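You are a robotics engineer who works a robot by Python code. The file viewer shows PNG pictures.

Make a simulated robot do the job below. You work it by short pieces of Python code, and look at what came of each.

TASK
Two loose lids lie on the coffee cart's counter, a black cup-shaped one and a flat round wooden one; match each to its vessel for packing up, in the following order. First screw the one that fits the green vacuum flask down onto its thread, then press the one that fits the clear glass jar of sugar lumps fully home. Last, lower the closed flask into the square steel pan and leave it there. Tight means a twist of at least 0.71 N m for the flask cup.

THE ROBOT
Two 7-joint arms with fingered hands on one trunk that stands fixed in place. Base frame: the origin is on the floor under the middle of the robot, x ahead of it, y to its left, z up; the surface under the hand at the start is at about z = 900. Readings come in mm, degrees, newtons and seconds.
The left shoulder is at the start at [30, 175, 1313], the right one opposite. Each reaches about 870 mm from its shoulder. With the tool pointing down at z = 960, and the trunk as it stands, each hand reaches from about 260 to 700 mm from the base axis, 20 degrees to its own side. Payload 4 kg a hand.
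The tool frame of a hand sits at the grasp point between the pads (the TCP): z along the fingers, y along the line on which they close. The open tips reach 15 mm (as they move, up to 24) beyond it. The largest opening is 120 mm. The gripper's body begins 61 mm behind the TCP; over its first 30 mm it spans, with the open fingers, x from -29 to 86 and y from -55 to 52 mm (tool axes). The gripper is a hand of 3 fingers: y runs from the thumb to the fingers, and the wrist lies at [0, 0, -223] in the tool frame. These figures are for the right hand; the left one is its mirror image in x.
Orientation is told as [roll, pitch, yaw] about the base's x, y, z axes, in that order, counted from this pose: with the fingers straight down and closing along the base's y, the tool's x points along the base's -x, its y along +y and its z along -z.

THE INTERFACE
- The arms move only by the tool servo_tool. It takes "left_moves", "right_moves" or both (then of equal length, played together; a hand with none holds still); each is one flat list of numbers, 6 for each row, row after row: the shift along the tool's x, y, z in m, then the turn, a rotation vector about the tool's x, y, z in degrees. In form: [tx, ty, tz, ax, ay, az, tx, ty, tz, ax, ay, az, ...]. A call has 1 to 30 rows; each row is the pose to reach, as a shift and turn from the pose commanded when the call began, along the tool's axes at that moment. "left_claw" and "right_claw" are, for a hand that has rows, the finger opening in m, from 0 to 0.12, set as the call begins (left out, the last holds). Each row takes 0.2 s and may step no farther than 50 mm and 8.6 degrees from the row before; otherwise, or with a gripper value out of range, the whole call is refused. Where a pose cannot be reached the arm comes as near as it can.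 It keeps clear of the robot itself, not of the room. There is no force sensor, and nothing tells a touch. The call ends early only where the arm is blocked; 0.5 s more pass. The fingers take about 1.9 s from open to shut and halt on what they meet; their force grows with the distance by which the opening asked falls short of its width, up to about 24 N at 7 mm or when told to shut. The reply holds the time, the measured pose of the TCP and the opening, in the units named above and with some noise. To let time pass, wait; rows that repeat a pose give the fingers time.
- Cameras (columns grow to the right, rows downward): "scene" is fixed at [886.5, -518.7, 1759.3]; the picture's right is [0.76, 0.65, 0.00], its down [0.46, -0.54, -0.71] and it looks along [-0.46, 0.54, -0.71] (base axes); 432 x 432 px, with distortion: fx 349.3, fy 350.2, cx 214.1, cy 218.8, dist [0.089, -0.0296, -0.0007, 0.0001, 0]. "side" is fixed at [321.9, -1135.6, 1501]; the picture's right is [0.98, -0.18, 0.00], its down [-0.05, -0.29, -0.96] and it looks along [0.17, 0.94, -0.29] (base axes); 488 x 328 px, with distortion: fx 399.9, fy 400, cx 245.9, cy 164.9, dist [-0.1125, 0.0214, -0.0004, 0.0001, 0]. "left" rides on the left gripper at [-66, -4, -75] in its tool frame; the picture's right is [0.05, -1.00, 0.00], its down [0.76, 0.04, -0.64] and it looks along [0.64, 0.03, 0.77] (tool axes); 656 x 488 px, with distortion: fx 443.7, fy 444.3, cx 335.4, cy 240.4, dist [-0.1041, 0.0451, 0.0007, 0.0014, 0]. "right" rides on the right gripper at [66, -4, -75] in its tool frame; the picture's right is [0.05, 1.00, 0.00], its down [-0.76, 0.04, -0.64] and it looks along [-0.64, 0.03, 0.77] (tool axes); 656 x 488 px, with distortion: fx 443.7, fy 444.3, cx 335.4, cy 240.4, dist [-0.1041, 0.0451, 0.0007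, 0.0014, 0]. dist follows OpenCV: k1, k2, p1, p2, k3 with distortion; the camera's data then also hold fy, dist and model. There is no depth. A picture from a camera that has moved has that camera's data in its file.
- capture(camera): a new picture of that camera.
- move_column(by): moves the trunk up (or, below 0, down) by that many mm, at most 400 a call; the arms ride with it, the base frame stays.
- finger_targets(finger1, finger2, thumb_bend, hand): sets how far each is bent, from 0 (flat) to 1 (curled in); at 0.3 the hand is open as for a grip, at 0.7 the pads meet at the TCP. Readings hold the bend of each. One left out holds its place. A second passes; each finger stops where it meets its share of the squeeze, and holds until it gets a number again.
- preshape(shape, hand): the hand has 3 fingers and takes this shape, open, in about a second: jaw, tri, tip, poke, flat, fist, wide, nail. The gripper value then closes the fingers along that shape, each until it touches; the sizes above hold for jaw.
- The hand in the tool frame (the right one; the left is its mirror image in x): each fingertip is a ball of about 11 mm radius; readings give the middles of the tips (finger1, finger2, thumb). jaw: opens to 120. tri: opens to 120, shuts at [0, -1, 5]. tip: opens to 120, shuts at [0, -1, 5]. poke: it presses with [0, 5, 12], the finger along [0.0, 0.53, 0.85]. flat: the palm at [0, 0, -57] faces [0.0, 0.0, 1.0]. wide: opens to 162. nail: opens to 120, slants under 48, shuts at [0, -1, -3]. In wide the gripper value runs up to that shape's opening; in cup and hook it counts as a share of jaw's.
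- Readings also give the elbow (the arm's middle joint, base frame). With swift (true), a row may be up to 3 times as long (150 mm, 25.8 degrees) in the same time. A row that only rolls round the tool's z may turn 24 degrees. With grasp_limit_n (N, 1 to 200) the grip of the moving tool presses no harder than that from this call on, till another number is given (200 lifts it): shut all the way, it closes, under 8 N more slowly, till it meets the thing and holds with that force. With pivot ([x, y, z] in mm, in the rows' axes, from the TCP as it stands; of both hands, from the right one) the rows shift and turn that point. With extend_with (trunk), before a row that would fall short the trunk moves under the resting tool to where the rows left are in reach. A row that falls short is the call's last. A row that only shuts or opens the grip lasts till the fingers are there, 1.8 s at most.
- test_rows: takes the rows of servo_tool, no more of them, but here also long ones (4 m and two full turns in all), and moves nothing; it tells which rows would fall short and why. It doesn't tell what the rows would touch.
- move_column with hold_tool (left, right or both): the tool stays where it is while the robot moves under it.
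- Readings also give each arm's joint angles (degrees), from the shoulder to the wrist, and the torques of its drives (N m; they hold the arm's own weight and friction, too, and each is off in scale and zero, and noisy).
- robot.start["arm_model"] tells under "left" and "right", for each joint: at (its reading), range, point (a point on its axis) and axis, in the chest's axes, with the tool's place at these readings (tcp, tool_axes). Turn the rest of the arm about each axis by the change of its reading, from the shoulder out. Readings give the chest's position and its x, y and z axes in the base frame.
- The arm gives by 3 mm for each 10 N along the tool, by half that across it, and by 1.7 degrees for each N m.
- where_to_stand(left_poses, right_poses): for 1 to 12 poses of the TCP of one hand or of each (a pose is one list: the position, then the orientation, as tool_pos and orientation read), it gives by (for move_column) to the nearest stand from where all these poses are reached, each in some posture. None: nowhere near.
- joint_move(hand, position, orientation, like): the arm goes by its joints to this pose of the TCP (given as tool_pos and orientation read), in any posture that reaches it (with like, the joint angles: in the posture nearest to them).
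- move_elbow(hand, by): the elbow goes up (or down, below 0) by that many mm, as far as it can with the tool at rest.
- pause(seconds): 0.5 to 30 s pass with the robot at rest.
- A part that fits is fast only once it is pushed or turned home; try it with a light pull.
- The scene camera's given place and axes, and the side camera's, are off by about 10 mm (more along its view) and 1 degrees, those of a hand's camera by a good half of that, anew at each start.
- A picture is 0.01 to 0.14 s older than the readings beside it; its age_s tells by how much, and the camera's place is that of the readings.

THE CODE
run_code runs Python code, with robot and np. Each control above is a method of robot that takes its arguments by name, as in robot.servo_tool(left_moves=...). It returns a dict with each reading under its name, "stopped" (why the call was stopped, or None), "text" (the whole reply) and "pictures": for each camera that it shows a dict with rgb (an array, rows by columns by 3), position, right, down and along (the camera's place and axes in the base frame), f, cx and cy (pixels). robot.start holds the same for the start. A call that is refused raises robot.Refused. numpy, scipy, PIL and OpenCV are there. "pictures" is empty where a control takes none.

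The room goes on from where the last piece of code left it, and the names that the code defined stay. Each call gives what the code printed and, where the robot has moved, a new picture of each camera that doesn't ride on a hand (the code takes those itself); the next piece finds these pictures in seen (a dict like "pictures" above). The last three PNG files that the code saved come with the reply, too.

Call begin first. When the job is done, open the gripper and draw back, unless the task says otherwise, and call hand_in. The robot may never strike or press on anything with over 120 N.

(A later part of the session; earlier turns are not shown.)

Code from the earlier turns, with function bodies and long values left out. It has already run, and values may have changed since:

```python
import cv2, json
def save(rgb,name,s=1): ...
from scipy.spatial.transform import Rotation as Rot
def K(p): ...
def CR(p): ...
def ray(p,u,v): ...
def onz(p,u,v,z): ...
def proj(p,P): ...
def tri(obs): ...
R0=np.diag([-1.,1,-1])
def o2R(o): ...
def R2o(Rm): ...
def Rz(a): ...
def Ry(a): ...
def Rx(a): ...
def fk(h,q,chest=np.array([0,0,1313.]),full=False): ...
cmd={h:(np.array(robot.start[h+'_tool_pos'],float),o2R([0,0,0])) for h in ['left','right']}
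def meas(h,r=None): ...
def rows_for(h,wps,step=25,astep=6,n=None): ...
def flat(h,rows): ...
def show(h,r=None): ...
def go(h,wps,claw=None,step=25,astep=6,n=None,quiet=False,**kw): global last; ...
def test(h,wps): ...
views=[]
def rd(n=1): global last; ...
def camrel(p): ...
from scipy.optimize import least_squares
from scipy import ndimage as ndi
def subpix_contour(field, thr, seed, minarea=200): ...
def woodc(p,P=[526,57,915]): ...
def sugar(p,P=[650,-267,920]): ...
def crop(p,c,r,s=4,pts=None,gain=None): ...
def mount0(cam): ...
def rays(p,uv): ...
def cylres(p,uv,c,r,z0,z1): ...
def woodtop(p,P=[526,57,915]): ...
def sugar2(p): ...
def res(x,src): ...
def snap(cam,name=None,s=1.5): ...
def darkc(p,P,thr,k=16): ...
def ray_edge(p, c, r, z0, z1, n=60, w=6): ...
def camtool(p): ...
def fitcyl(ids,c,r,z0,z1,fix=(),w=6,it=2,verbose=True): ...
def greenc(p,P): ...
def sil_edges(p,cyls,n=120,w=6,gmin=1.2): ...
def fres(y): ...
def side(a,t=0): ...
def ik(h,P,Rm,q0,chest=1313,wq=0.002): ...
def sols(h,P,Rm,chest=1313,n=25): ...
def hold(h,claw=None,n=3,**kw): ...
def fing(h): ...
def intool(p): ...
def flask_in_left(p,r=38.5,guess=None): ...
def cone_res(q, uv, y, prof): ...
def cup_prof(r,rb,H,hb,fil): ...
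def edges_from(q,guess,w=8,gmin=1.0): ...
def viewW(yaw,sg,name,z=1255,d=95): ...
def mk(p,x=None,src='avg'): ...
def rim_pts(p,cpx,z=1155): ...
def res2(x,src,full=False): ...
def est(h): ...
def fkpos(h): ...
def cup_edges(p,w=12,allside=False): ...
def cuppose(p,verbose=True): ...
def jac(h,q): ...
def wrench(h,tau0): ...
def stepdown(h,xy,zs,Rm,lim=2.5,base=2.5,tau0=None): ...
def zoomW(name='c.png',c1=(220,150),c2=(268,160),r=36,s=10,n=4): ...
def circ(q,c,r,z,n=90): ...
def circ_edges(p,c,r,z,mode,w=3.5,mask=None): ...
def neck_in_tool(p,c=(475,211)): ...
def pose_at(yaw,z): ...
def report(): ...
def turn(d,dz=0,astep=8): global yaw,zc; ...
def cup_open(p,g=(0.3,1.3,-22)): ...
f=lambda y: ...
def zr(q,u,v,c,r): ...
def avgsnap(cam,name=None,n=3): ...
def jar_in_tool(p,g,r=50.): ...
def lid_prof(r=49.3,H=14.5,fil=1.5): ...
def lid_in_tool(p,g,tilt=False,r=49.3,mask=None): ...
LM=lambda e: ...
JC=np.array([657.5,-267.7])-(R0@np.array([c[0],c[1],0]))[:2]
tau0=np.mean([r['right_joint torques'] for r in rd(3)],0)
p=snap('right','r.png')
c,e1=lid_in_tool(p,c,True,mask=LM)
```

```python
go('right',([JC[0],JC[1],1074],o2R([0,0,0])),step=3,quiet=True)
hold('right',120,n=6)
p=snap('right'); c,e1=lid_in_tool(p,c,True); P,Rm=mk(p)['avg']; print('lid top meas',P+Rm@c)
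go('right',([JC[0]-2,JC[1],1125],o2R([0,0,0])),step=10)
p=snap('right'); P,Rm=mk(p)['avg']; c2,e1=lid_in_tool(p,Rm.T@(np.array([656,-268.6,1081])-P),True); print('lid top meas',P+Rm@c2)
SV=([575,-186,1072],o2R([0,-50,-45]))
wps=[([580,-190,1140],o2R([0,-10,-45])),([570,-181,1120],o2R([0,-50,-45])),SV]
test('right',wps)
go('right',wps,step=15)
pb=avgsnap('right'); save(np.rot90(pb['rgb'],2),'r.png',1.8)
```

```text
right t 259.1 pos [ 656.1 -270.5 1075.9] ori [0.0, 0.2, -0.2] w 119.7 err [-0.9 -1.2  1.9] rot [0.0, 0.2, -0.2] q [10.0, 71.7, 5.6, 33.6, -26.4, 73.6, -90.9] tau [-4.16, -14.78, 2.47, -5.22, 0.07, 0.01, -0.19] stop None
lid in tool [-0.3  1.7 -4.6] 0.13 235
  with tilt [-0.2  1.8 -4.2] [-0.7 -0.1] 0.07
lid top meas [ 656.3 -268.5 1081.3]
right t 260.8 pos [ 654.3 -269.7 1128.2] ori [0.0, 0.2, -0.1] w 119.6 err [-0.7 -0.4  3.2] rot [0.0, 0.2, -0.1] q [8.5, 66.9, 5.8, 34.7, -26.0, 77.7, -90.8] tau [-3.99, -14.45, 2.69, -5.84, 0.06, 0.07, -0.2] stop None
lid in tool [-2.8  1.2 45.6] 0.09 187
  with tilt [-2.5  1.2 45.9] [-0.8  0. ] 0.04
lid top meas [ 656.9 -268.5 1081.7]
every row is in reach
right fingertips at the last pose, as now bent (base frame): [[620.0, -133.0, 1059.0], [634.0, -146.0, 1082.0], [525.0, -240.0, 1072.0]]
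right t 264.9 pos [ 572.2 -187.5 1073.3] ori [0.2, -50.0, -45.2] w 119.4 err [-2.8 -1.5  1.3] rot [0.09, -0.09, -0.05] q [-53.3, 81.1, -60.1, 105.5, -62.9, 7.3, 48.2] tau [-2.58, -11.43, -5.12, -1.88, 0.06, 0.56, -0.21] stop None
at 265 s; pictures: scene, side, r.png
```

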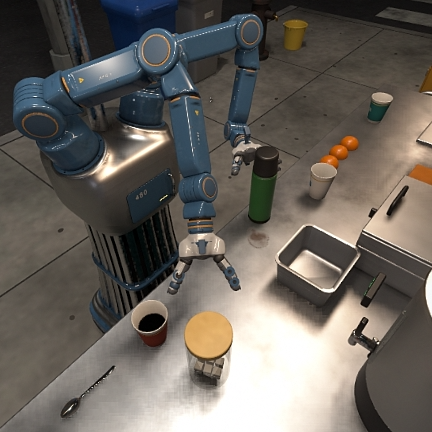

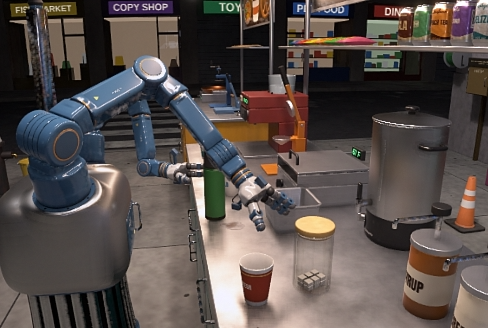

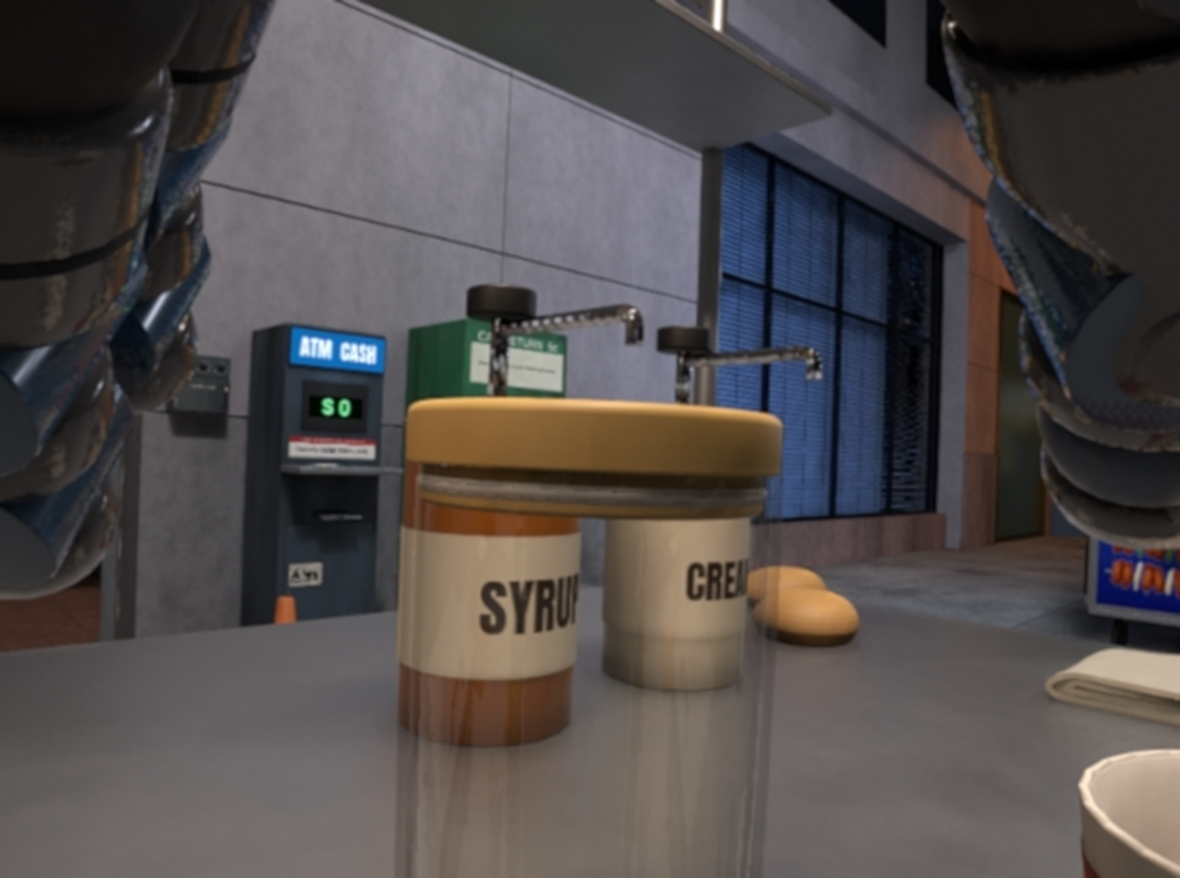

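```python
def seam(p,name):
    im=np.rot90(p['rgb'],2)[205:305,215:445]; im=cv2.resize(np.ascontiguousarray(im),None,fx=6,fy=6,interpolation=cv2.INTER_CUBIC); im=np.clip((im/255.)**0.7*300-20,0,255).astype(np.uint8)
    if name: save(im,name)
    return im
sb=seam(pb,'c.png')
```

```text
at 265 s; pictures: c.png
```

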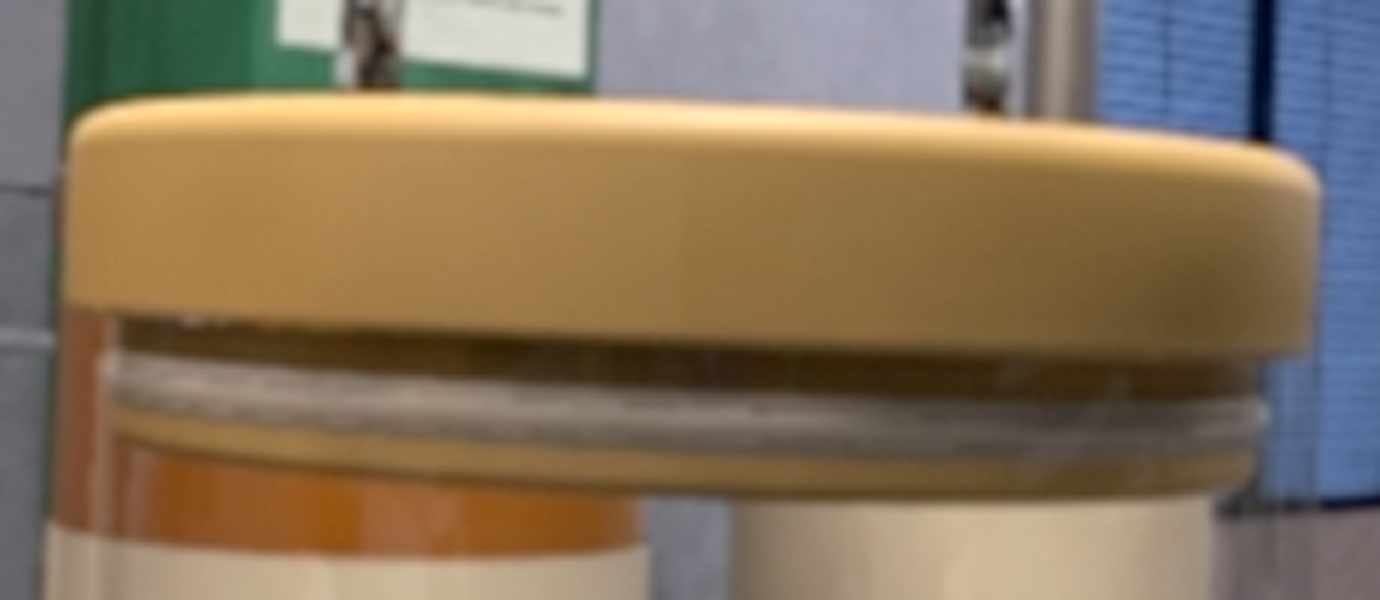

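```python
go('right',[([570,-181,1120],o2R([0,-50,-45])),([580,-190,1140],o2R([0,-10,-45])),([620,-250,1140],o2R([0,0,0]))],step=15)
last=robot.preshape(shape='fist',hand='right'); print(last['right_shape']); fing('right')
snap('right','r1.png',1)
last=robot.preshape(shape='jaw',hand='right')
hold('right',0,n=10); fing('right')
snap('right','r2.png',1)
```

```text
right t 269.1 pos [ 618.7 -250.5 1140.9] ori [0.1, -0.1, 0.1] w 119.4 err [-1.3 -0.5  0.9] rot [0.1, -0.1, 0.1] q [8.2, 55.1, 7.0, 57.2, -27.7, 68.7, -84.0] tau [-3.46, -14.37, 3.96, -5.16, 0.12, -0.04, -0.24] stop None
fist
right w 0.1 bend [1.0, 1.0, 0.7] tips [[15.2, -11.6, -61.9], [-15.2, -11.0, -62.4], [0.2, -16.2, 5.6]]
right t 278.5 pos [ 618.7 -250.1 1140.9] ori [0.0, -0.2, 0.0] w 0.1 err [-1.3 -0.1  0.9] rot [0.0, -0.2, -0.0] q [8.2, 55.1, 6.9, 57.3, -27.7, 68.5, -83.8] tau [-3.65, -13.98, 3.37, -5.16, 0.05, 0.08, -0.2] stop None
right w 0.1 bend [0.75, 0.74, 0.7] tips [[17.5, 4.3, 4.5], [-17.8, 2.3, 3.7], [-0.6, -4.6, 1.1]]
at 279 s; pictures: scene, side, r1.png, r2.png
```

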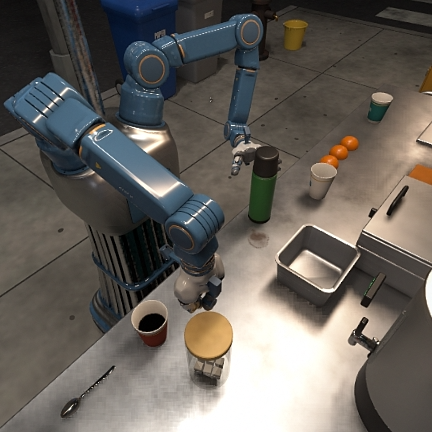

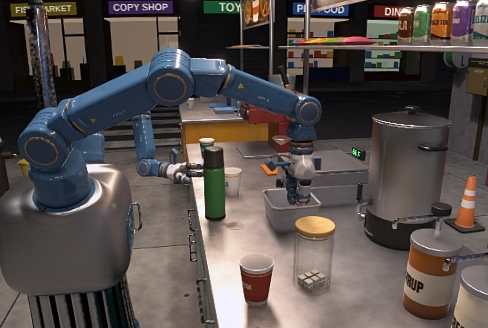

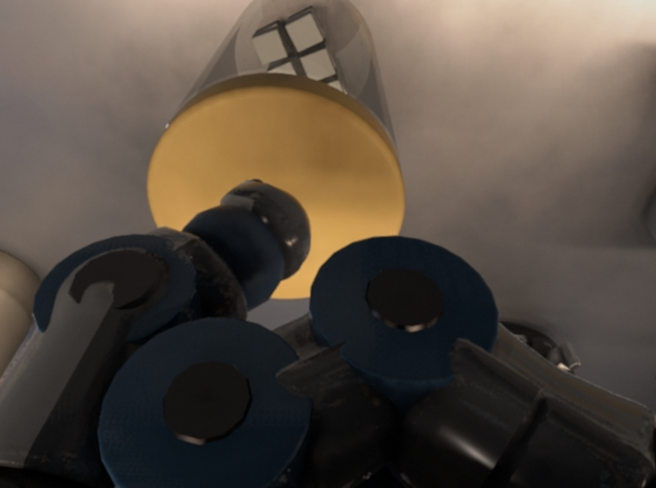

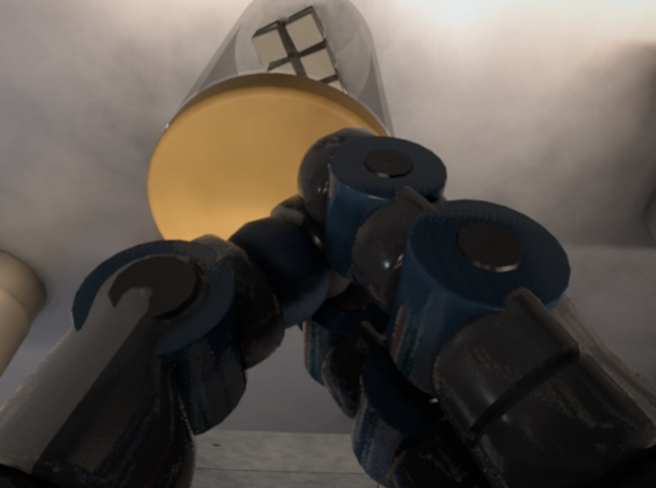

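```python
PC=np.array([657.5,-269.5])
go('right',[([650,-268,1125],o2R([0,0,0])),([PC[0],PC[1],1103],o2R([0,0,0]))],step=8)
tau0=np.mean([r['right_joint torques'] for r in rd(3)],0); print(tau0)
def press(zs,xy=PC,maxe=15):
    for z in zs:
        ok=go('right',([xy[0],xy[1],z],o2R([0,0,0])),step=2,quiet=True); P,Rr=meas('right'); f=fkpos('right'); d=np.array(last['right_joint torques'])-tau0
        Jm=jac('right',last['right_joint angles'])[2,:4]; Fz=-(Jm@d[:4])/(Jm@Jm)
        print(z,'P',P,'fkz %.1f'%f[2],'give %.1f'%((P[2]+f[2])/2-z-2.2),'F %.1f'%Fz,'rot',Rot.from_matrix(Rr@R0.T).as_rotvec(degrees=True),'tips',last['right_fingertips'])
        if not ok or (P[2]+f[2])/2-z-2.2>maxe or abs(Fz)>48: return
press([1098,1095,1092,1089,1086,1083,1080])
p=snap('right','r.png')
zoomW('c.png',c1=(316,228),c2=(208,338),r=42,s=8)
```

```text
right t 283.2 pos [ 656.8 -269.6 1103. ] ori [0.0, -0.2, 0.0] w 0.1 err [-0.7 -0.1  0. ] rot [0.0, -0.2, 0.0] q [9.6, 69.2, 7.0, 34.2, -27.3, 75.6, -90.6] tau [-4.09, -15.17, 2.42, -5.17, 0.05, -0.04, -0.16] stop None
[ -3.9 -15.    2.6  -5.6   0.1   0.1  -0.2]
1098 P [ 657.2 -270.2 1100.2] fkz 1101.4 give 0.6 F 0.3 rot [ 0.  -0.2  0. ] tips [[17.5, 4.3, 4.5], [-17.1, 5.1, 6.7], [0.1, -7.5, 2.7]]
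1095 P [ 656.8 -270.7 1097.1] fkz 1098.3 give 0.5 F 0.9 rot [ 0.1 -0.2  0. ] tips [[17.5, 4.3, 4.5], [-16.3, 6.1, 6.1], [0.1, -7.5, 2.7]]
1092 P [ 657.7 -270.8 1098. ] fkz 1097.8 give 3.7 F 4.3 rot [ 0.  -0.3  0. ] tips [[17.5, 4.3, 4.5], [-16.3, 6.1, 6.1], [0.1, -7.5, 2.7]]
1089 P [ 657.6 -269.6 1096. ] fkz 1095.8 give 4.7 F 7.2 rot [ 0.  -0.4  0. ] tips [[17.5, 4.3, 4.5], [-15.9, 4.3, 5.2], [0.1, -7.5, 2.7]]
1086 P [ 658.  -269.5 1095.9] fkz 1096.4 give 8.0 F 9.3 rot [-0.1 -0.5 -0. ] tips [[17.5, 4.3, 4.5], [-15.9, 4.3, 5.2], [0.1, -7.5, 2.7]]
1083 P [ 657.7 -269.5 1095.8] fkz 1094.1 give 9.8 F 14.3 rot [-0.  -0.8 -0.1] tips [[17.5, 4.3, 4.5], [-15.9, 4.3, 5.2], [0.1, -7.5, 2.7]]
1080 P [ 657.7 -269.5 1095.8] fkz 1094.1 give 12.8 F 18.7 rot [-0.  -0.8 -0.2] tips [[17.9, 2.7, 5.7], [-15.9, 4.3, 5.2], [0.1, -7.5, 2.7]]
at 291 s; pictures: scene, side, r.png, c.png
```

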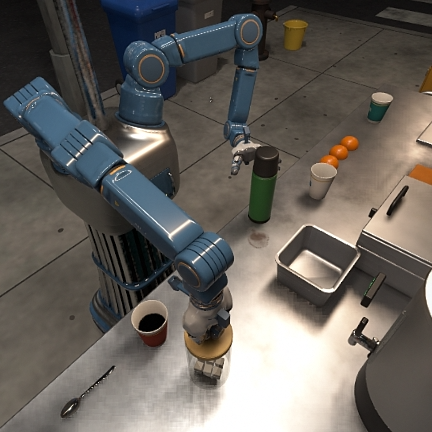

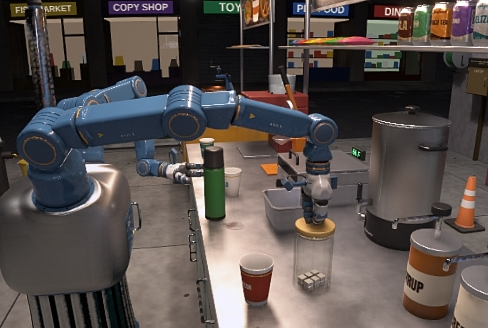

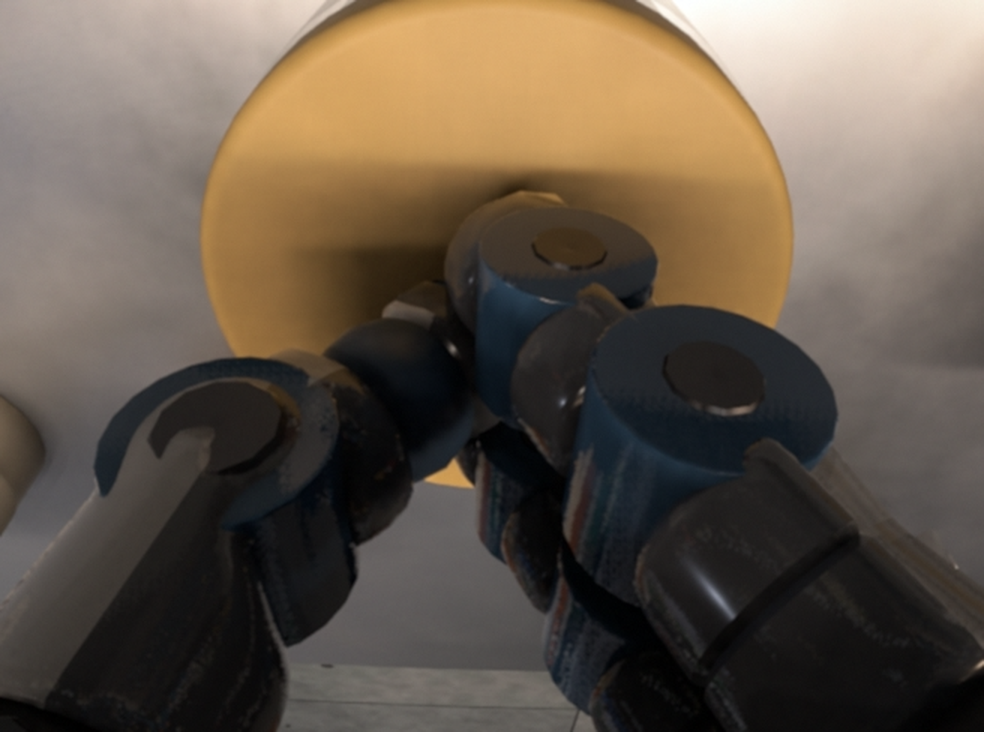

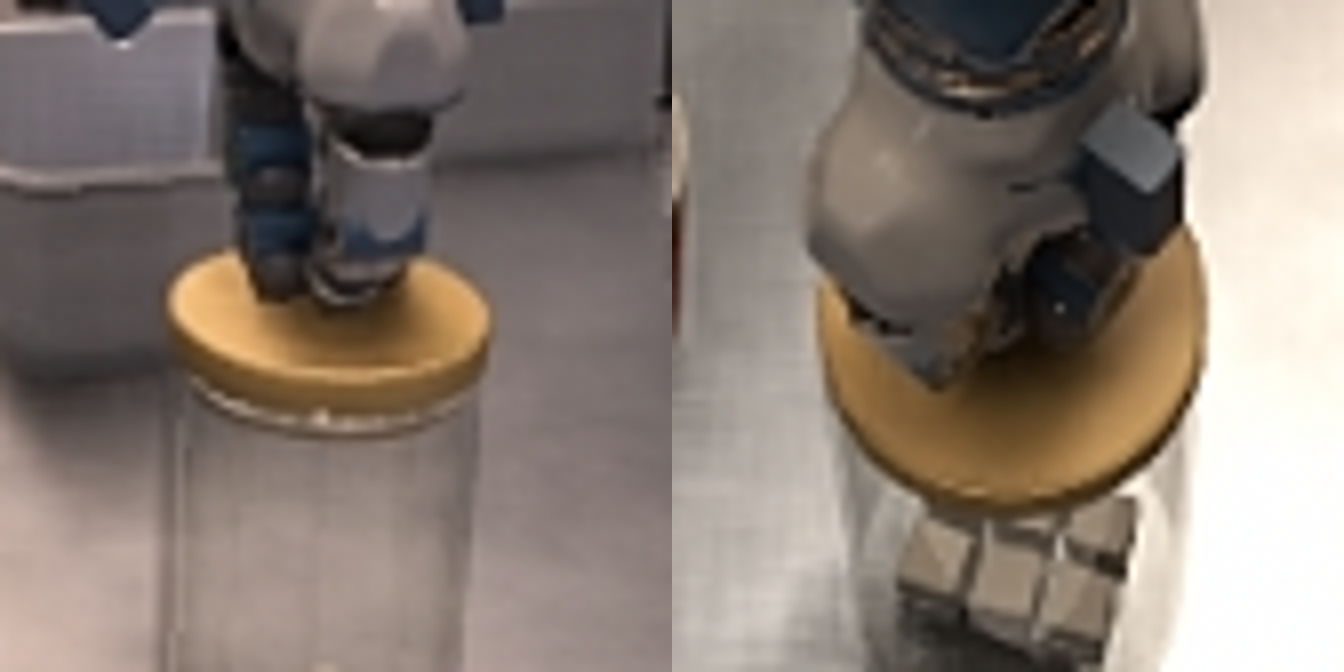

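```python
T=np.mean([r['right_joint torques'] for r in rd(4)],0); d=T-tau0; Jm=jac('right',last['right_joint angles'])
print('dtau',np.round(d,2).tolist(),'lever z',np.round(Jm[2],3).tolist()); print('F per joint',np.round(d/Jm[2],1).tolist()); print(wrench('right',tau0)); print(last['chest position'],last['chest axes'])
# scale check from the arms' own weight, left against right
data={'left':[],'right':[]}
for p in views:
    r=p.get('rd')
    if r and 'right_joint angles' in r:
        for h in data: data[h].append((tuple(r[h+'_joint angles']),r[h+'_joint torques']))
print({h:len(data[h]) for h in data})
extra={'left':[([4.3,25.3,-7.9,64.7,-16.3,86.3,79.1],[-4.55,-19.38,3.32,-8.38]),([19.3,48.7,-8.6,32.2,-11.7,91.0,64.3],[-5.97,-27.29,1.5,-8.12]),([20.6,17.3,4.6,94.7,-23.2,64.1,-6.7],[-3.87,-18.15,4.88,-7.91]),([37.2,6.9,6.5,106.0,-21.1,58.2,-90.8],[-2.54,-15.63,3.88,-7.65]),([81.3,64.6,5.3,109.1,100.4,84.3,-104.6],[-1.7,-22.15,3.57,1.19]),([72.0,67.5,11.5,100.0,110.1,75.5,-101.7],[-2.68,-23.19,6.0,-0.16]),([57.4,59.2,12.4,120.5,95.7,68.0,-106.7],[-3.42,-20.17,6.29,1.43]),([63.4,47.2,9.1,129.2,88.2,72.0,-102.3],[-2.91,-18.73,5.15,0.75])],
'right':[(list(q),t) for q,t in dict(data['right']).items()][:-1]}
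for h in extra:
    for j in (1,3):
        A=[];b=[]
        for q,t in extra[h]:
            P,Rm,pts,ax=fk(h,q,full=True); lv=lambda X:np.cross(ax[j],(X-pts[j])/1000)[2]*9.81
            A.append(([lv(pts[3])] if j==1 else [])+[lv(pts[5]),1]); b.append(t[j]-0.45*lv(P))
        x=np.linalg.lstsq(np.array(A),np.array(b),rcond=None)[0]; print(h,j+1,np.round(x,2).tolist(),np.std(np.array(A)@x-b).round(2))
```

```text
dtau [3.46, 9.85, -1.88, 7.37, -0.04, 0.05, 0.02] lever z [-0.216, -0.599, 0.079, -0.275, 0.0, -0.003, 0.0]
F per joint [-16.0, -16.5, -23.8, -26.8, -95.9, -20.6, 122613.3]
[-50.5   8.  -17.1  -1.9 -11.2  -0.1]
[-2.4, 1.9, 1307.3] [[1.0, 0.0, 0.0017], [0.0, 1.0, -0.0009], [-0.0017, 0.0009, 1.0]]
{'left': 59, 'right': 59}
left 2 [4.64, 2.8, 3.19] 0.39
left 4 [2.45, 0.04] 0.25
right 2 [2.03, 0.58, -2.5] 0.75
right 4 [1.83, 0.68] 0.57
at 293 s; pictures: scene, side
```

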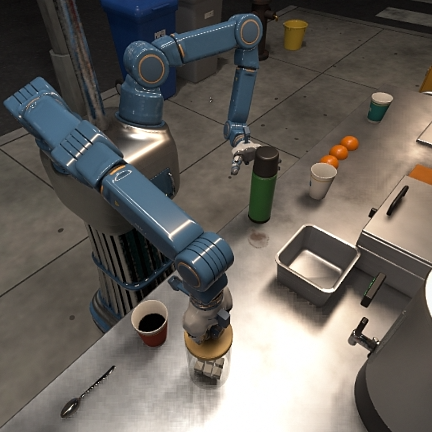

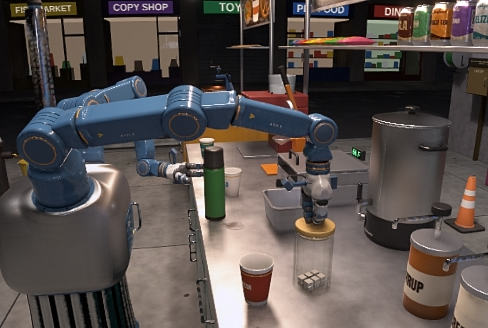

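```python
p=snap('right'); cl,e1=lid_in_tool(p,[0,1.5,14],True,mask=lambda e:(e[:,1]<205))
press([1077,1074,1072],maxe=22)
rd(1)
p=snap('right'); cl,e1=lid_in_tool(p,cl,True,mask=lambda e:(e[:,1]<205))
go('right',([PC[0],PC[1],1100],o2R([0,0,0])),step=4,quiet=True)
go('right',([PC[0]-2,PC[1],1130],o2R([0,0,0])),step=10,quiet=True)
hold('right',120,n=6)
p=snap('right'); P,Rm=mk(p)['avg']; c2,e1=lid_in_tool(p,Rm.T@(np.array([656,-268.6,1081])-P),True); print('lid top meas',P+Rm@c2)
go('right',[([580,-190,1140],o2R([0,-10,-45])),([570,-181,1120],o2R([0,-50,-45])),SV],step=15)
pa=avgsnap('right'); save(np.rot90(pa['rgb'],2),'r.png',1.5)
save(np.vstack([sb,seam(pa,None)]),'c.png')
```

```text
lid in tool [ 1.6  1.  15.3] 0.04 93
  with tilt [ 1.7  1.  15.3] [-0.6  0.1] 0.04
1077 P [ 657.6 -269.5 1095.7] fkz 1095.7 give 16.5 F 21.7 rot [-0.  -0.9 -0.2] tips [[17.9, 2.7, 5.7], [-15.9, 4.3, 5.2], [0.1, -7.5, 2.7]]
1074 P [ 657.6 -269.5 1095.7] fkz 1094.7 give 19.0 F 24.6 rot [-0.  -1.  -0.1] tips [[17.9, 2.7, 5.7], [-15.9, 4.3, 5.2], [0.1, -7.5, 2.7]]
1072 P [ 657.5 -269.5 1095.7] fkz 1095.2 give 21.2 F 26.5 rot [-0.  -1.  -0.1] tips [[17.9, 2.7, 5.7], [-15.9, 4.3, 5.2], [0.1, -7.5, 2.7]]
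lid in tool [ 1.6  1.  15.2] 0.04 93
  with tilt [ 1.7  1.  15.2] [-0.3  0.1] 0.04
right t 301.1 pos [ 655.1 -270.4 1131.1] ori [0.0, -0.1, 0.1] w 119.4 err [-0.4 -0.9  1.1] rot [0.0, -0.1, 0.1] q [8.7, 66.7, 6.9, 34.4, -26.9, 78.0, -90.6] tau [-3.97, -14.79, 2.58, -5.57, 0.09, 0.03, -0.21] stop None
lid in tool [-1.3  1.3 49.6] 0.05 182
  with tilt [-1.1  1.3 49.7] [-0.5 -0. ] 0.04
lid top meas [ 656.3 -268.9 1081.4]
right t 305.4 pos [ 573.2 -185.9 1072.5] ori [0.0, -50.0, -44.9] w 119.4 err [-1.8  0.1  0.5] rot [0.0, 0.0, 0.1] q [-51.3, 77.9, -56.7, 105.2, -72.9, 10.9, 55.4] tau [-2.63, -11.22, -4.58, -1.64, -0.01, 0.65, -0.16] stop None
at 305 s; pictures: scene, side, r.png, c.png
```

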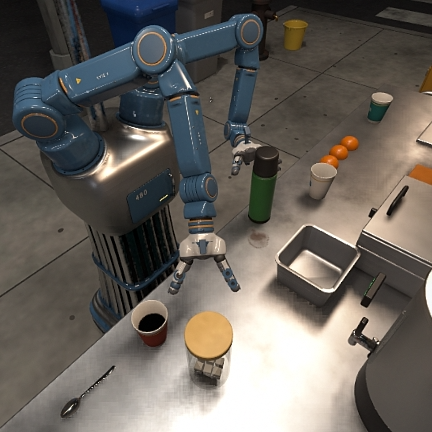

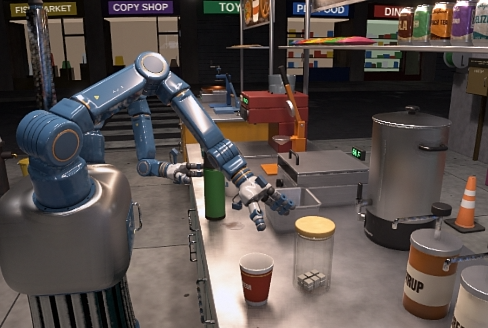

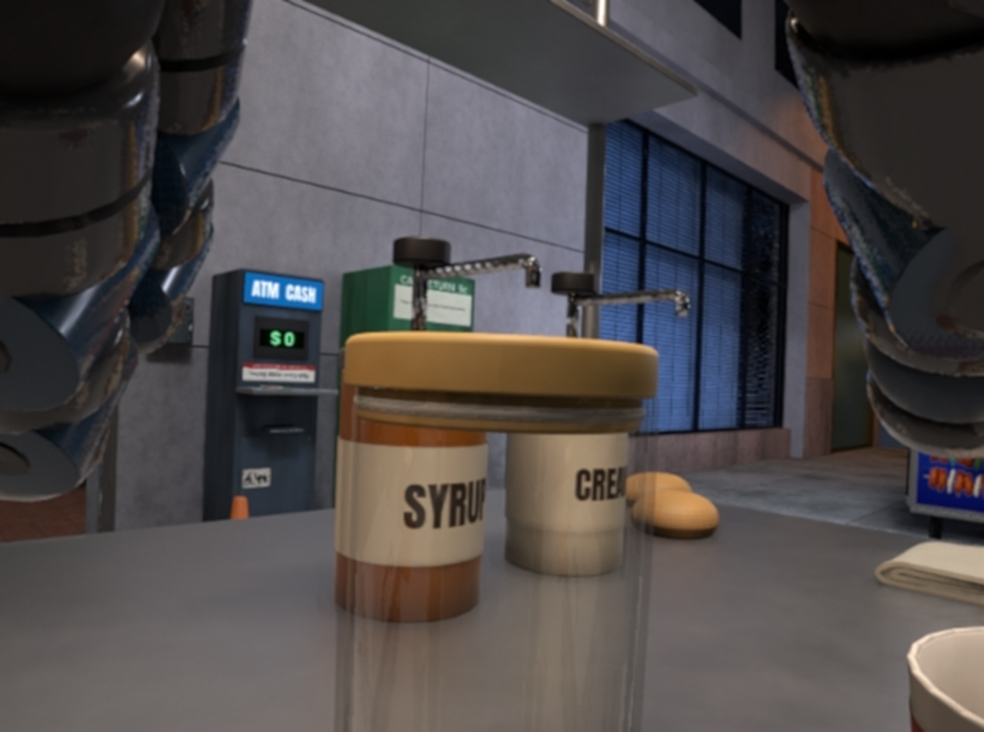

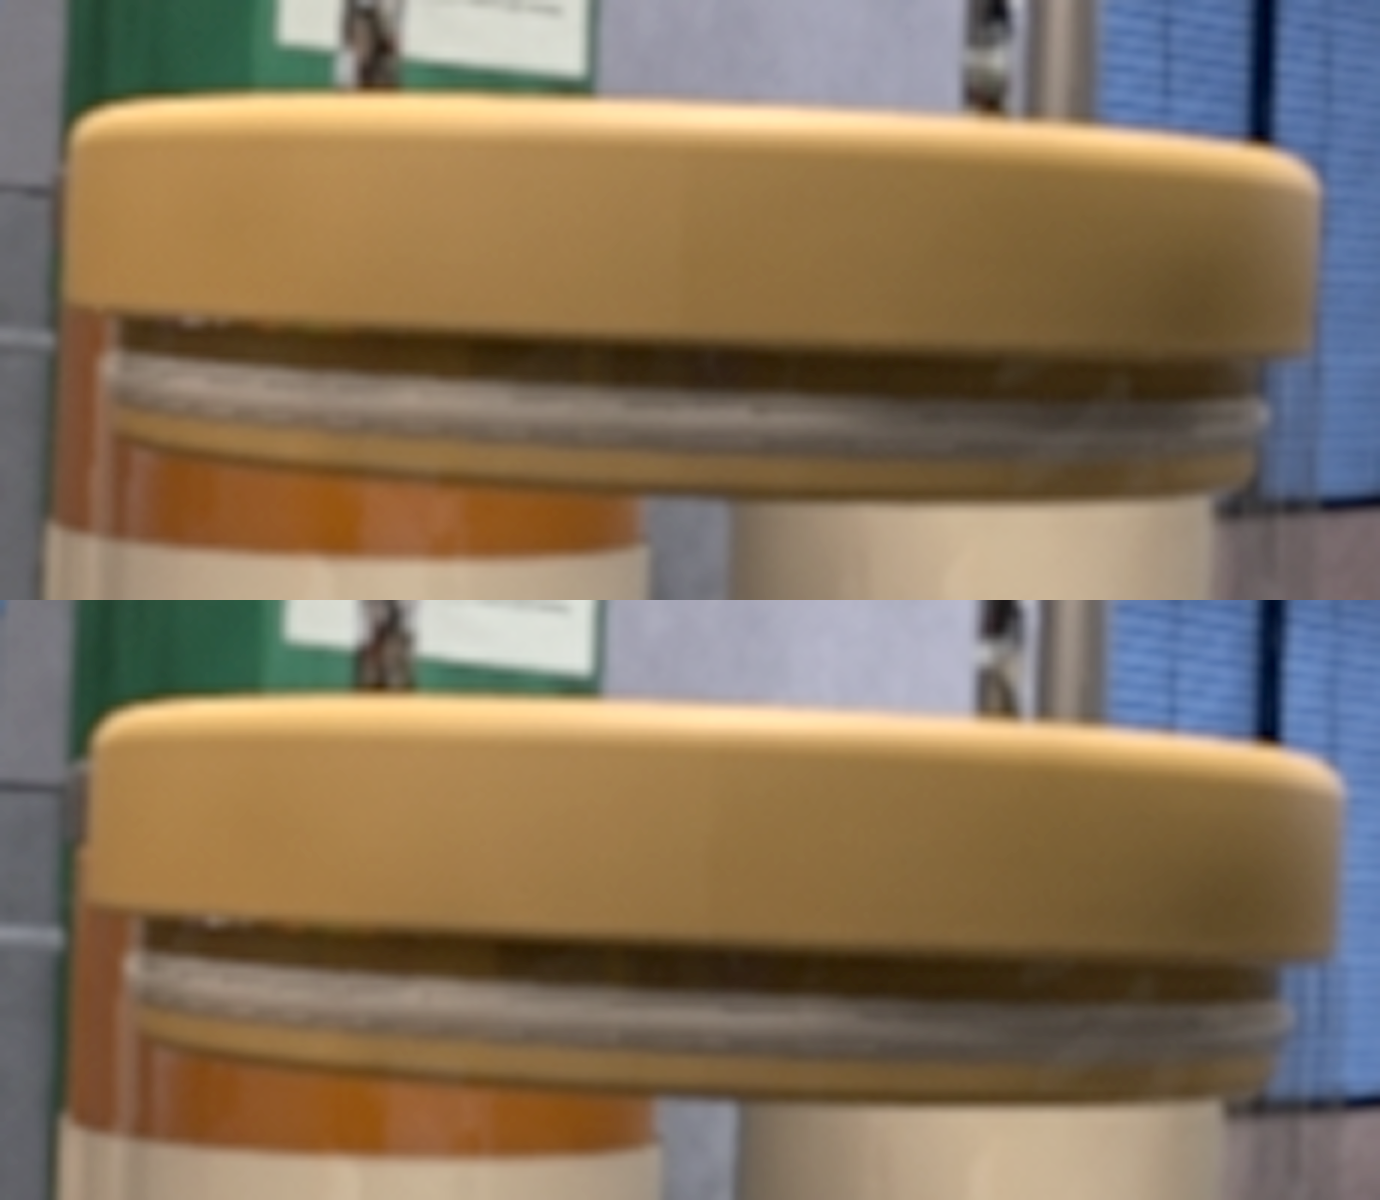

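```python
go('right',[([570,-181,1120],o2R([0,-50,-45])),([580,-190,1140],o2R([0,-10,-45])),([620,-250,1140],o2R([0,0,0])),([655,-269,1125],o2R([0,0,0]))],step=15,quiet=True)
go('right',([657,-269.3,1100],o2R([0,0,0])),step=8,quiet=True)
p=snap('right'); c,e1=lid_in_tool(p,[-0.5,1.5,20]); G=cmd['right'][0]+R0@(c-np.array([-0.3,1.5,-4.0])); print(G)
go('right',(G,o2R([0,0,0])),step=6)
p=snap('right'); c,e1=lid_in_tool(p,[-0.3,1.5,-4])
hold('right',106,n=4,quiet=True);hold('right',0,n=8,grasp_limit_n=5,quiet=True);hold('right',0,n=4,grasp_limit_n=200)
p0=avgsnap('right'); a0,b0=zoomW('c.png',c1=(316,255),c2=(208,350),r=45,s=8)
for dz in (3,6,9):
    go('right',(G+[0,0,dz],o2R([0,0,0])),step=1.5)
p1=avgsnap('right'); c,e1=lid_in_tool(p1,c,True,mask=LM); a1,b1=zoomW('c.png',c1=(316,255),c2=(208,350),r=45,s=8)
save(np.hstack([crop(a0,(316,255),45,8),crop(a1,(316,255),45,8)]),'c.png')
save(np.vstack([p0['rgb'][:110],p1['rgb'][:110]]),'d.png',2)
```

```text
lid in tool [-0.4  1.2 21.4] 0.11 193
[ 657.1 -269.6 1074.6]
right t 313.0 pos [ 656.2 -269.5 1077.6] ori [-0.2, 0.0, -0.1] w 119.3 err [-0.9  0.1  3. ] rot [-0.2, 0.0, -0.1] q [10.5, 71.3, 7.8, 34.5, -28.7, 73.4, -90.0] tau [-4.14, -14.85, 2.45, -5.0, 0.02, -0.01, -0.15] stop None
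lid in tool [-0.6  1.8 -4.7] 0.1 238
right t 317.7 pos [ 656.5 -270.9 1075.2] ori [0.0, 0.1, -0.1] w 92.1 err [-0.6 -1.3  0.6] rot [0.0, 0.1, -0.1] q [10.7, 71.3, 7.9, 34.6, -28.6, 73.3, -90.1] tau [-4.22, -14.88, 2.64, -5.96, 0.02, 0.13, -0.28] stop None
right t 318.5 pos [ 656.  -269.3 1079.3] ori [-0.1, 0.0, -0.1] w 92.1 err [-1.1  0.3  1.7] rot [-0.1, 0.0, -0.1] q [10.4, 71.3, 7.8, 34.1, -28.6, 73.9, -90.1] tau [-4.09, -14.88, 2.59, -5.31, 0.01, -0.05, -0.17] stop None
right t 319.3 pos [ 655.1 -271.1 1082.4] ori [-0.1, 0.1, -0.1] w 92.1 err [-2.  -1.5  1.8] rot [-0.1, 0.1, -0.1] q [10.4, 71.2, 7.8, 33.9, -28.6, 74.2, -90.2] tau [-4.27, -14.64, 2.65, -5.66, 0.15, 0.13, -0.23] stop None
right t 319.8 pos [ 656.2 -270.3 1084.2] ori [-0.1, 0.1, -0.1] w 92.1 err [-0.9 -0.7  0.6] rot [-0.1, 0.1, -0.1] q [10.2, 71.0, 7.8, 33.7, -28.6, 74.6, -90.2] tau [-4.17, -14.76, 2.9, -5.94, 0.12, 0.09, -0.26] stop None
lid in tool [-0.7  2.1 -5.9] 0.1 156
  with tilt [-0.7  2.3 -5.9] [ 0.  -0.5] 0.06
at 320 s; pictures: scene, side, c.png, d.png
```

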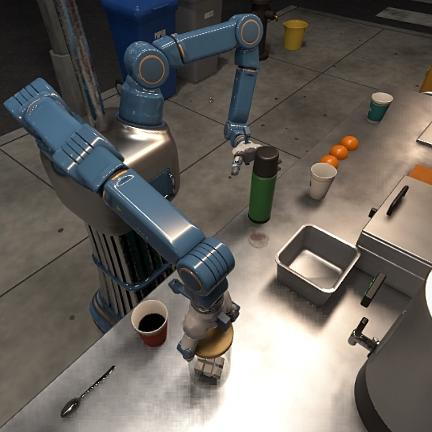

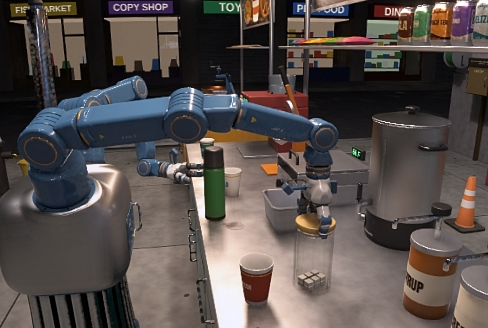

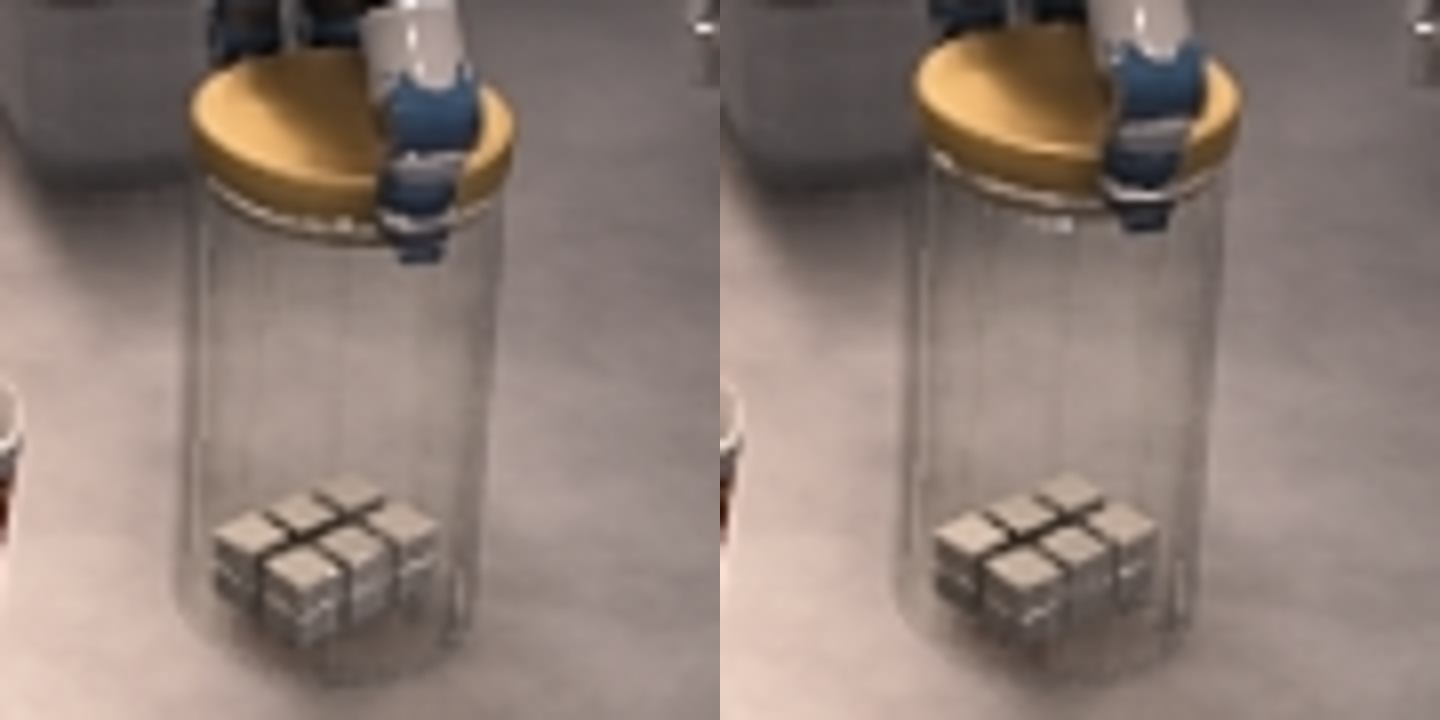

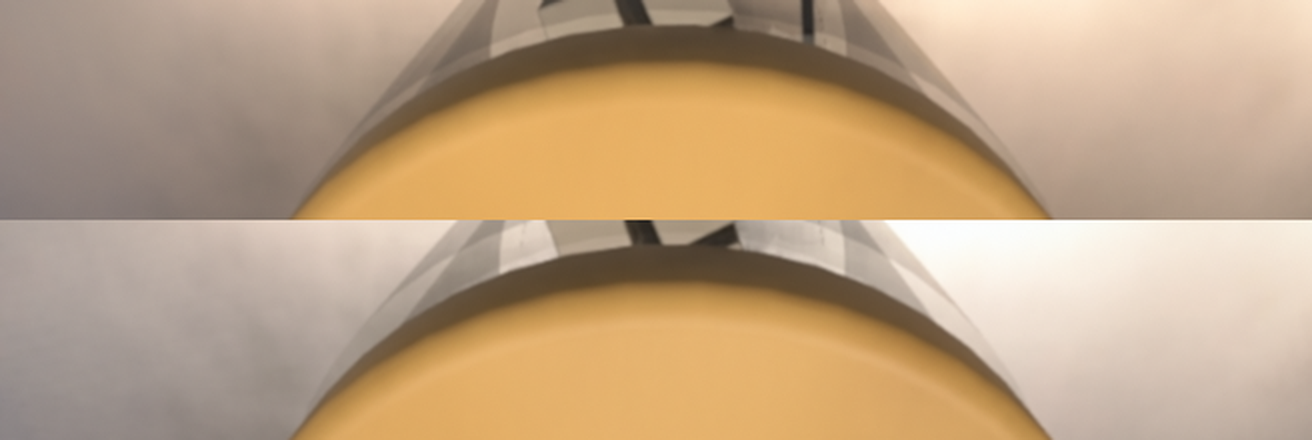

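```python
def side_img(n=5): return np.mean([robot.capture(camera='side')['pictures']['side']['rgb'].astype(float) for i in range(n)],0)
def shift(ref,im,box,chan):
    x0,y0,x1,y1=box; f=lambda a:ndi.gaussian_filter(chan(a.astype(float)),0.6); A=f(ref);B=f(im); yy,xx=np.mgrid[y0:y1,x0:x1]; a=A[y0:y1,x0:x1].ravel()
    def r(s):
        b=ndi.map_coordinates(B,[yy+s[1],xx+s[0]],order=3).ravel(); M=np.c_[b,np.ones_like(b)]; return M@np.linalg.lstsq(M,a,rcond=None)[0]-a
    return min([least_squares(r,[0,g],diff_step=None,x_scale=1) for g in (0.01,-1.5,-3)],key=lambda s:s.cost).x
REF=a0['rgb']
def lidjar():
    im=side_img(); l=shift(REF,im,(292,220,308,236),lambda a:a[...,0]-a[...,2]); j=shift(REF,im,(297,268,327,290),lambda a:a.mean(2))
    return round(-l[1]*2.75,2),round(-j[1]*2.95,2)
lid_in_tool(p0,c,True,mask=LM)
for dz in [9,7,6,5,4,3,2,1,0,-1,-2,-3,-5]:
    go('right',(G+[0,0,dz],o2R([0,0,0])),step=1.5,quiet=True); print(dz,'lid,jar',lidjar(),last['right_tool_pos'],fkpos('right')[2].round(1),last['right_joint torques'][:4])
```

```text
lid in tool [-0.7  2.2 -6. ] 0.1 158
  with tilt [-0.7  2.4 -5.7] [-0.4 -0.5] 0.06
9 lid,jar (np.float64(9.57), np.float64(-0.28)) [656.2, -270.3, 1084.1] 1085.0 [-3.85, -14.66, 3.31, -5.63]
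7 lid,jar (np.float64(6.96), np.float64(-0.18)) [656.5, -271.2, 1084.1] 1082.8 [-3.89, -14.96, 3.07, -5.86]
6 lid,jar (np.float64(6.77), np.float64(-0.26)) [656.4, -269.9, 1083.1] 1081.9 [-3.87, -14.75, 2.46, -5.59]
5 lid,jar (np.float64(5.13), np.float64(-0.27)) [656.1, -270.7, 1079.6] 1080.9 [-3.86, -15.49, 2.58, -5.41]
4 lid,jar (np.float64(4.95), np.float64(-0.64)) [655.7, -270.4, 1079.2] 1080.6 [-4.52, -15.27, 2.68, -5.42]
3 lid,jar (np.float64(3.38), np.float64(-0.27)) [655.6, -270.8, 1078.7] 1079.4 [-4.2, -14.84, 2.67, -5.8]
2 lid,jar (np.float64(3.01), np.float64(-0.23)) [655.7, -270.6, 1078.7] 1079.4 [-4.03, -15.22, 2.86, -5.53]
1 lid,jar (np.float64(2.09), np.float64(-0.17)) [655.0, -270.7, 1077.3] 1077.7 [-4.33, -15.2, 3.13, -6.01]
0 lid,jar (np.float64(0.93), np.float64(-0.25)) [655.0, -272.3, 1076.7] 1076.8 [-3.99, -15.29, 2.81, -5.28]
-1 lid,jar (np.float64(0.61), np.float64(-0.54)) [656.4, -270.2, 1077.4] 1075.9 [-4.17, -15.31, 2.59, -5.22]
-2 lid,jar (np.float64(-0.02), np.float64(-0.62)) [656.0, -270.3, 1076.2] 1075.2 [-3.6, -14.44, 2.71, -5.17]
-3 lid,jar (np.float64(-0.51), np.float64(-0.3)) [656.1, -270.3, 1075.9] 1075.6 [-3.81, -13.5, 2.95, -4.7]
-5 lid,jar (np.float64(0.07), np.float64(0.15)) [655.0, -270.4, 1074.9] 1075.9 [-3.84, -11.71, 2.18, -3.43]
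at 327 s; pictures: scene, side
```

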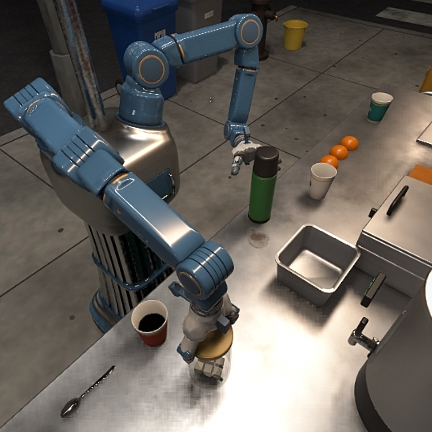

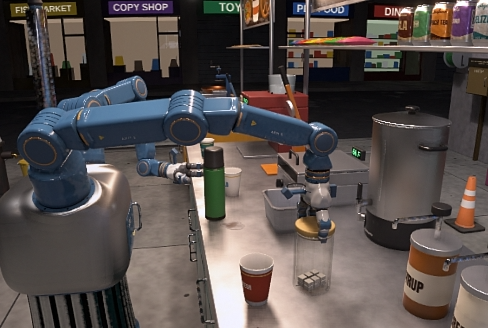

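```python
def lidjar():
    im=side_img(); l=shift(REF,im,(292,220,308,236),lambda a:a[...,0]-a[...,2]); j=shift(REF,im,(297,268,327,290),lambda a:a.mean(2))
    return round(float(-l[1]*2.75),1),round(float(-j[1]*2.95),1)
def zstep(dzs):
    for dz in dzs:
        go('right',(G+[0,0,dz],o2R([0,0,0])),step=1.5,quiet=True); lj=lidjar(); print(dz,'lid,jar',lj,last['right_tool_pos'],fkpos('right')[2].round(1),last['right_joint torques'][:4],last['right_width'])
        if dz>0 and max(lj)>3.5: break
zstep([-7,-9,-11])
p=snap('right'); lid_in_tool(p,c,True,mask=LM)
zstep([-6,-3,-2,-1,0,1,2,3,4,5,6])
p=snap('right'); lid_in_tool(p,c,True,mask=LM)
```

```text
-7 lid,jar (-0.0, 0.2) [655.3, -270.7, 1074.6] 1075.8 [-2.64, -10.39, 1.96, -2.64] 91.8
-9 lid,jar (-0.5, 0.1) [655.1, -270.5, 1074.4] 1075.4 [-2.78, -8.93, 1.64, -1.61] 91.2
-11 lid,jar (-0.0, 0.2) [656.3, -270.3, 1074.5] 1073.8 [-2.44, -9.12, 1.92, -1.52] 91.1
lid in tool [-0.8  1.9 -6.6] 0.08 158
  with tilt [-0.8  2.  -6.7] [ 0.2 -0.2] 0.06
-6 lid,jar (-0.1, 0.1) [656.2, -270.3, 1074.9] 1075.7 [-3.29, -12.45, 2.0, -3.27] 91.1
-3 lid,jar (-0.2, 0.0) [656.7, -270.1, 1075.6] 1075.7 [-3.57, -14.07, 2.2, -4.45] 91.1
-2 lid,jar (0.4, 0.5) [656.5, -270.4, 1075.1] 1075.0 [-4.11, -14.61, 2.44, -5.31] 91.1
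-1 lid,jar (0.8, 0.7) [656.2, -270.1, 1075.5] 1074.6 [-4.37, -15.16, 2.44, -5.79] 91.1
0 lid,jar (0.2, 0.3) [657.3, -269.2, 1075.8] 1075.5 [-3.88, -15.79, 2.85, -6.12] 91.0
1 lid,jar (0.5, -0.0) [657.5, -269.5, 1075.9] 1075.7 [-4.66, -16.23, 2.78, -6.99] 91.0
2 lid,jar (2.5, -0.2) [656.9, -271.0, 1077.5] 1078.3 [-3.87, -15.24, 2.3, -5.37] 91.0
3 lid,jar (4.4, -0.5) [656.0, -270.1, 1080.0] 1079.7 [-4.21, -14.91, 2.78, -5.36] 91.0
lid in tool [-0.8  1.8 -6.2] 0.08 157
  with tilt [-0.8  2.  -6. ] [-0.3 -0.3] 0.06
at 332 s; pictures: scene, side
```

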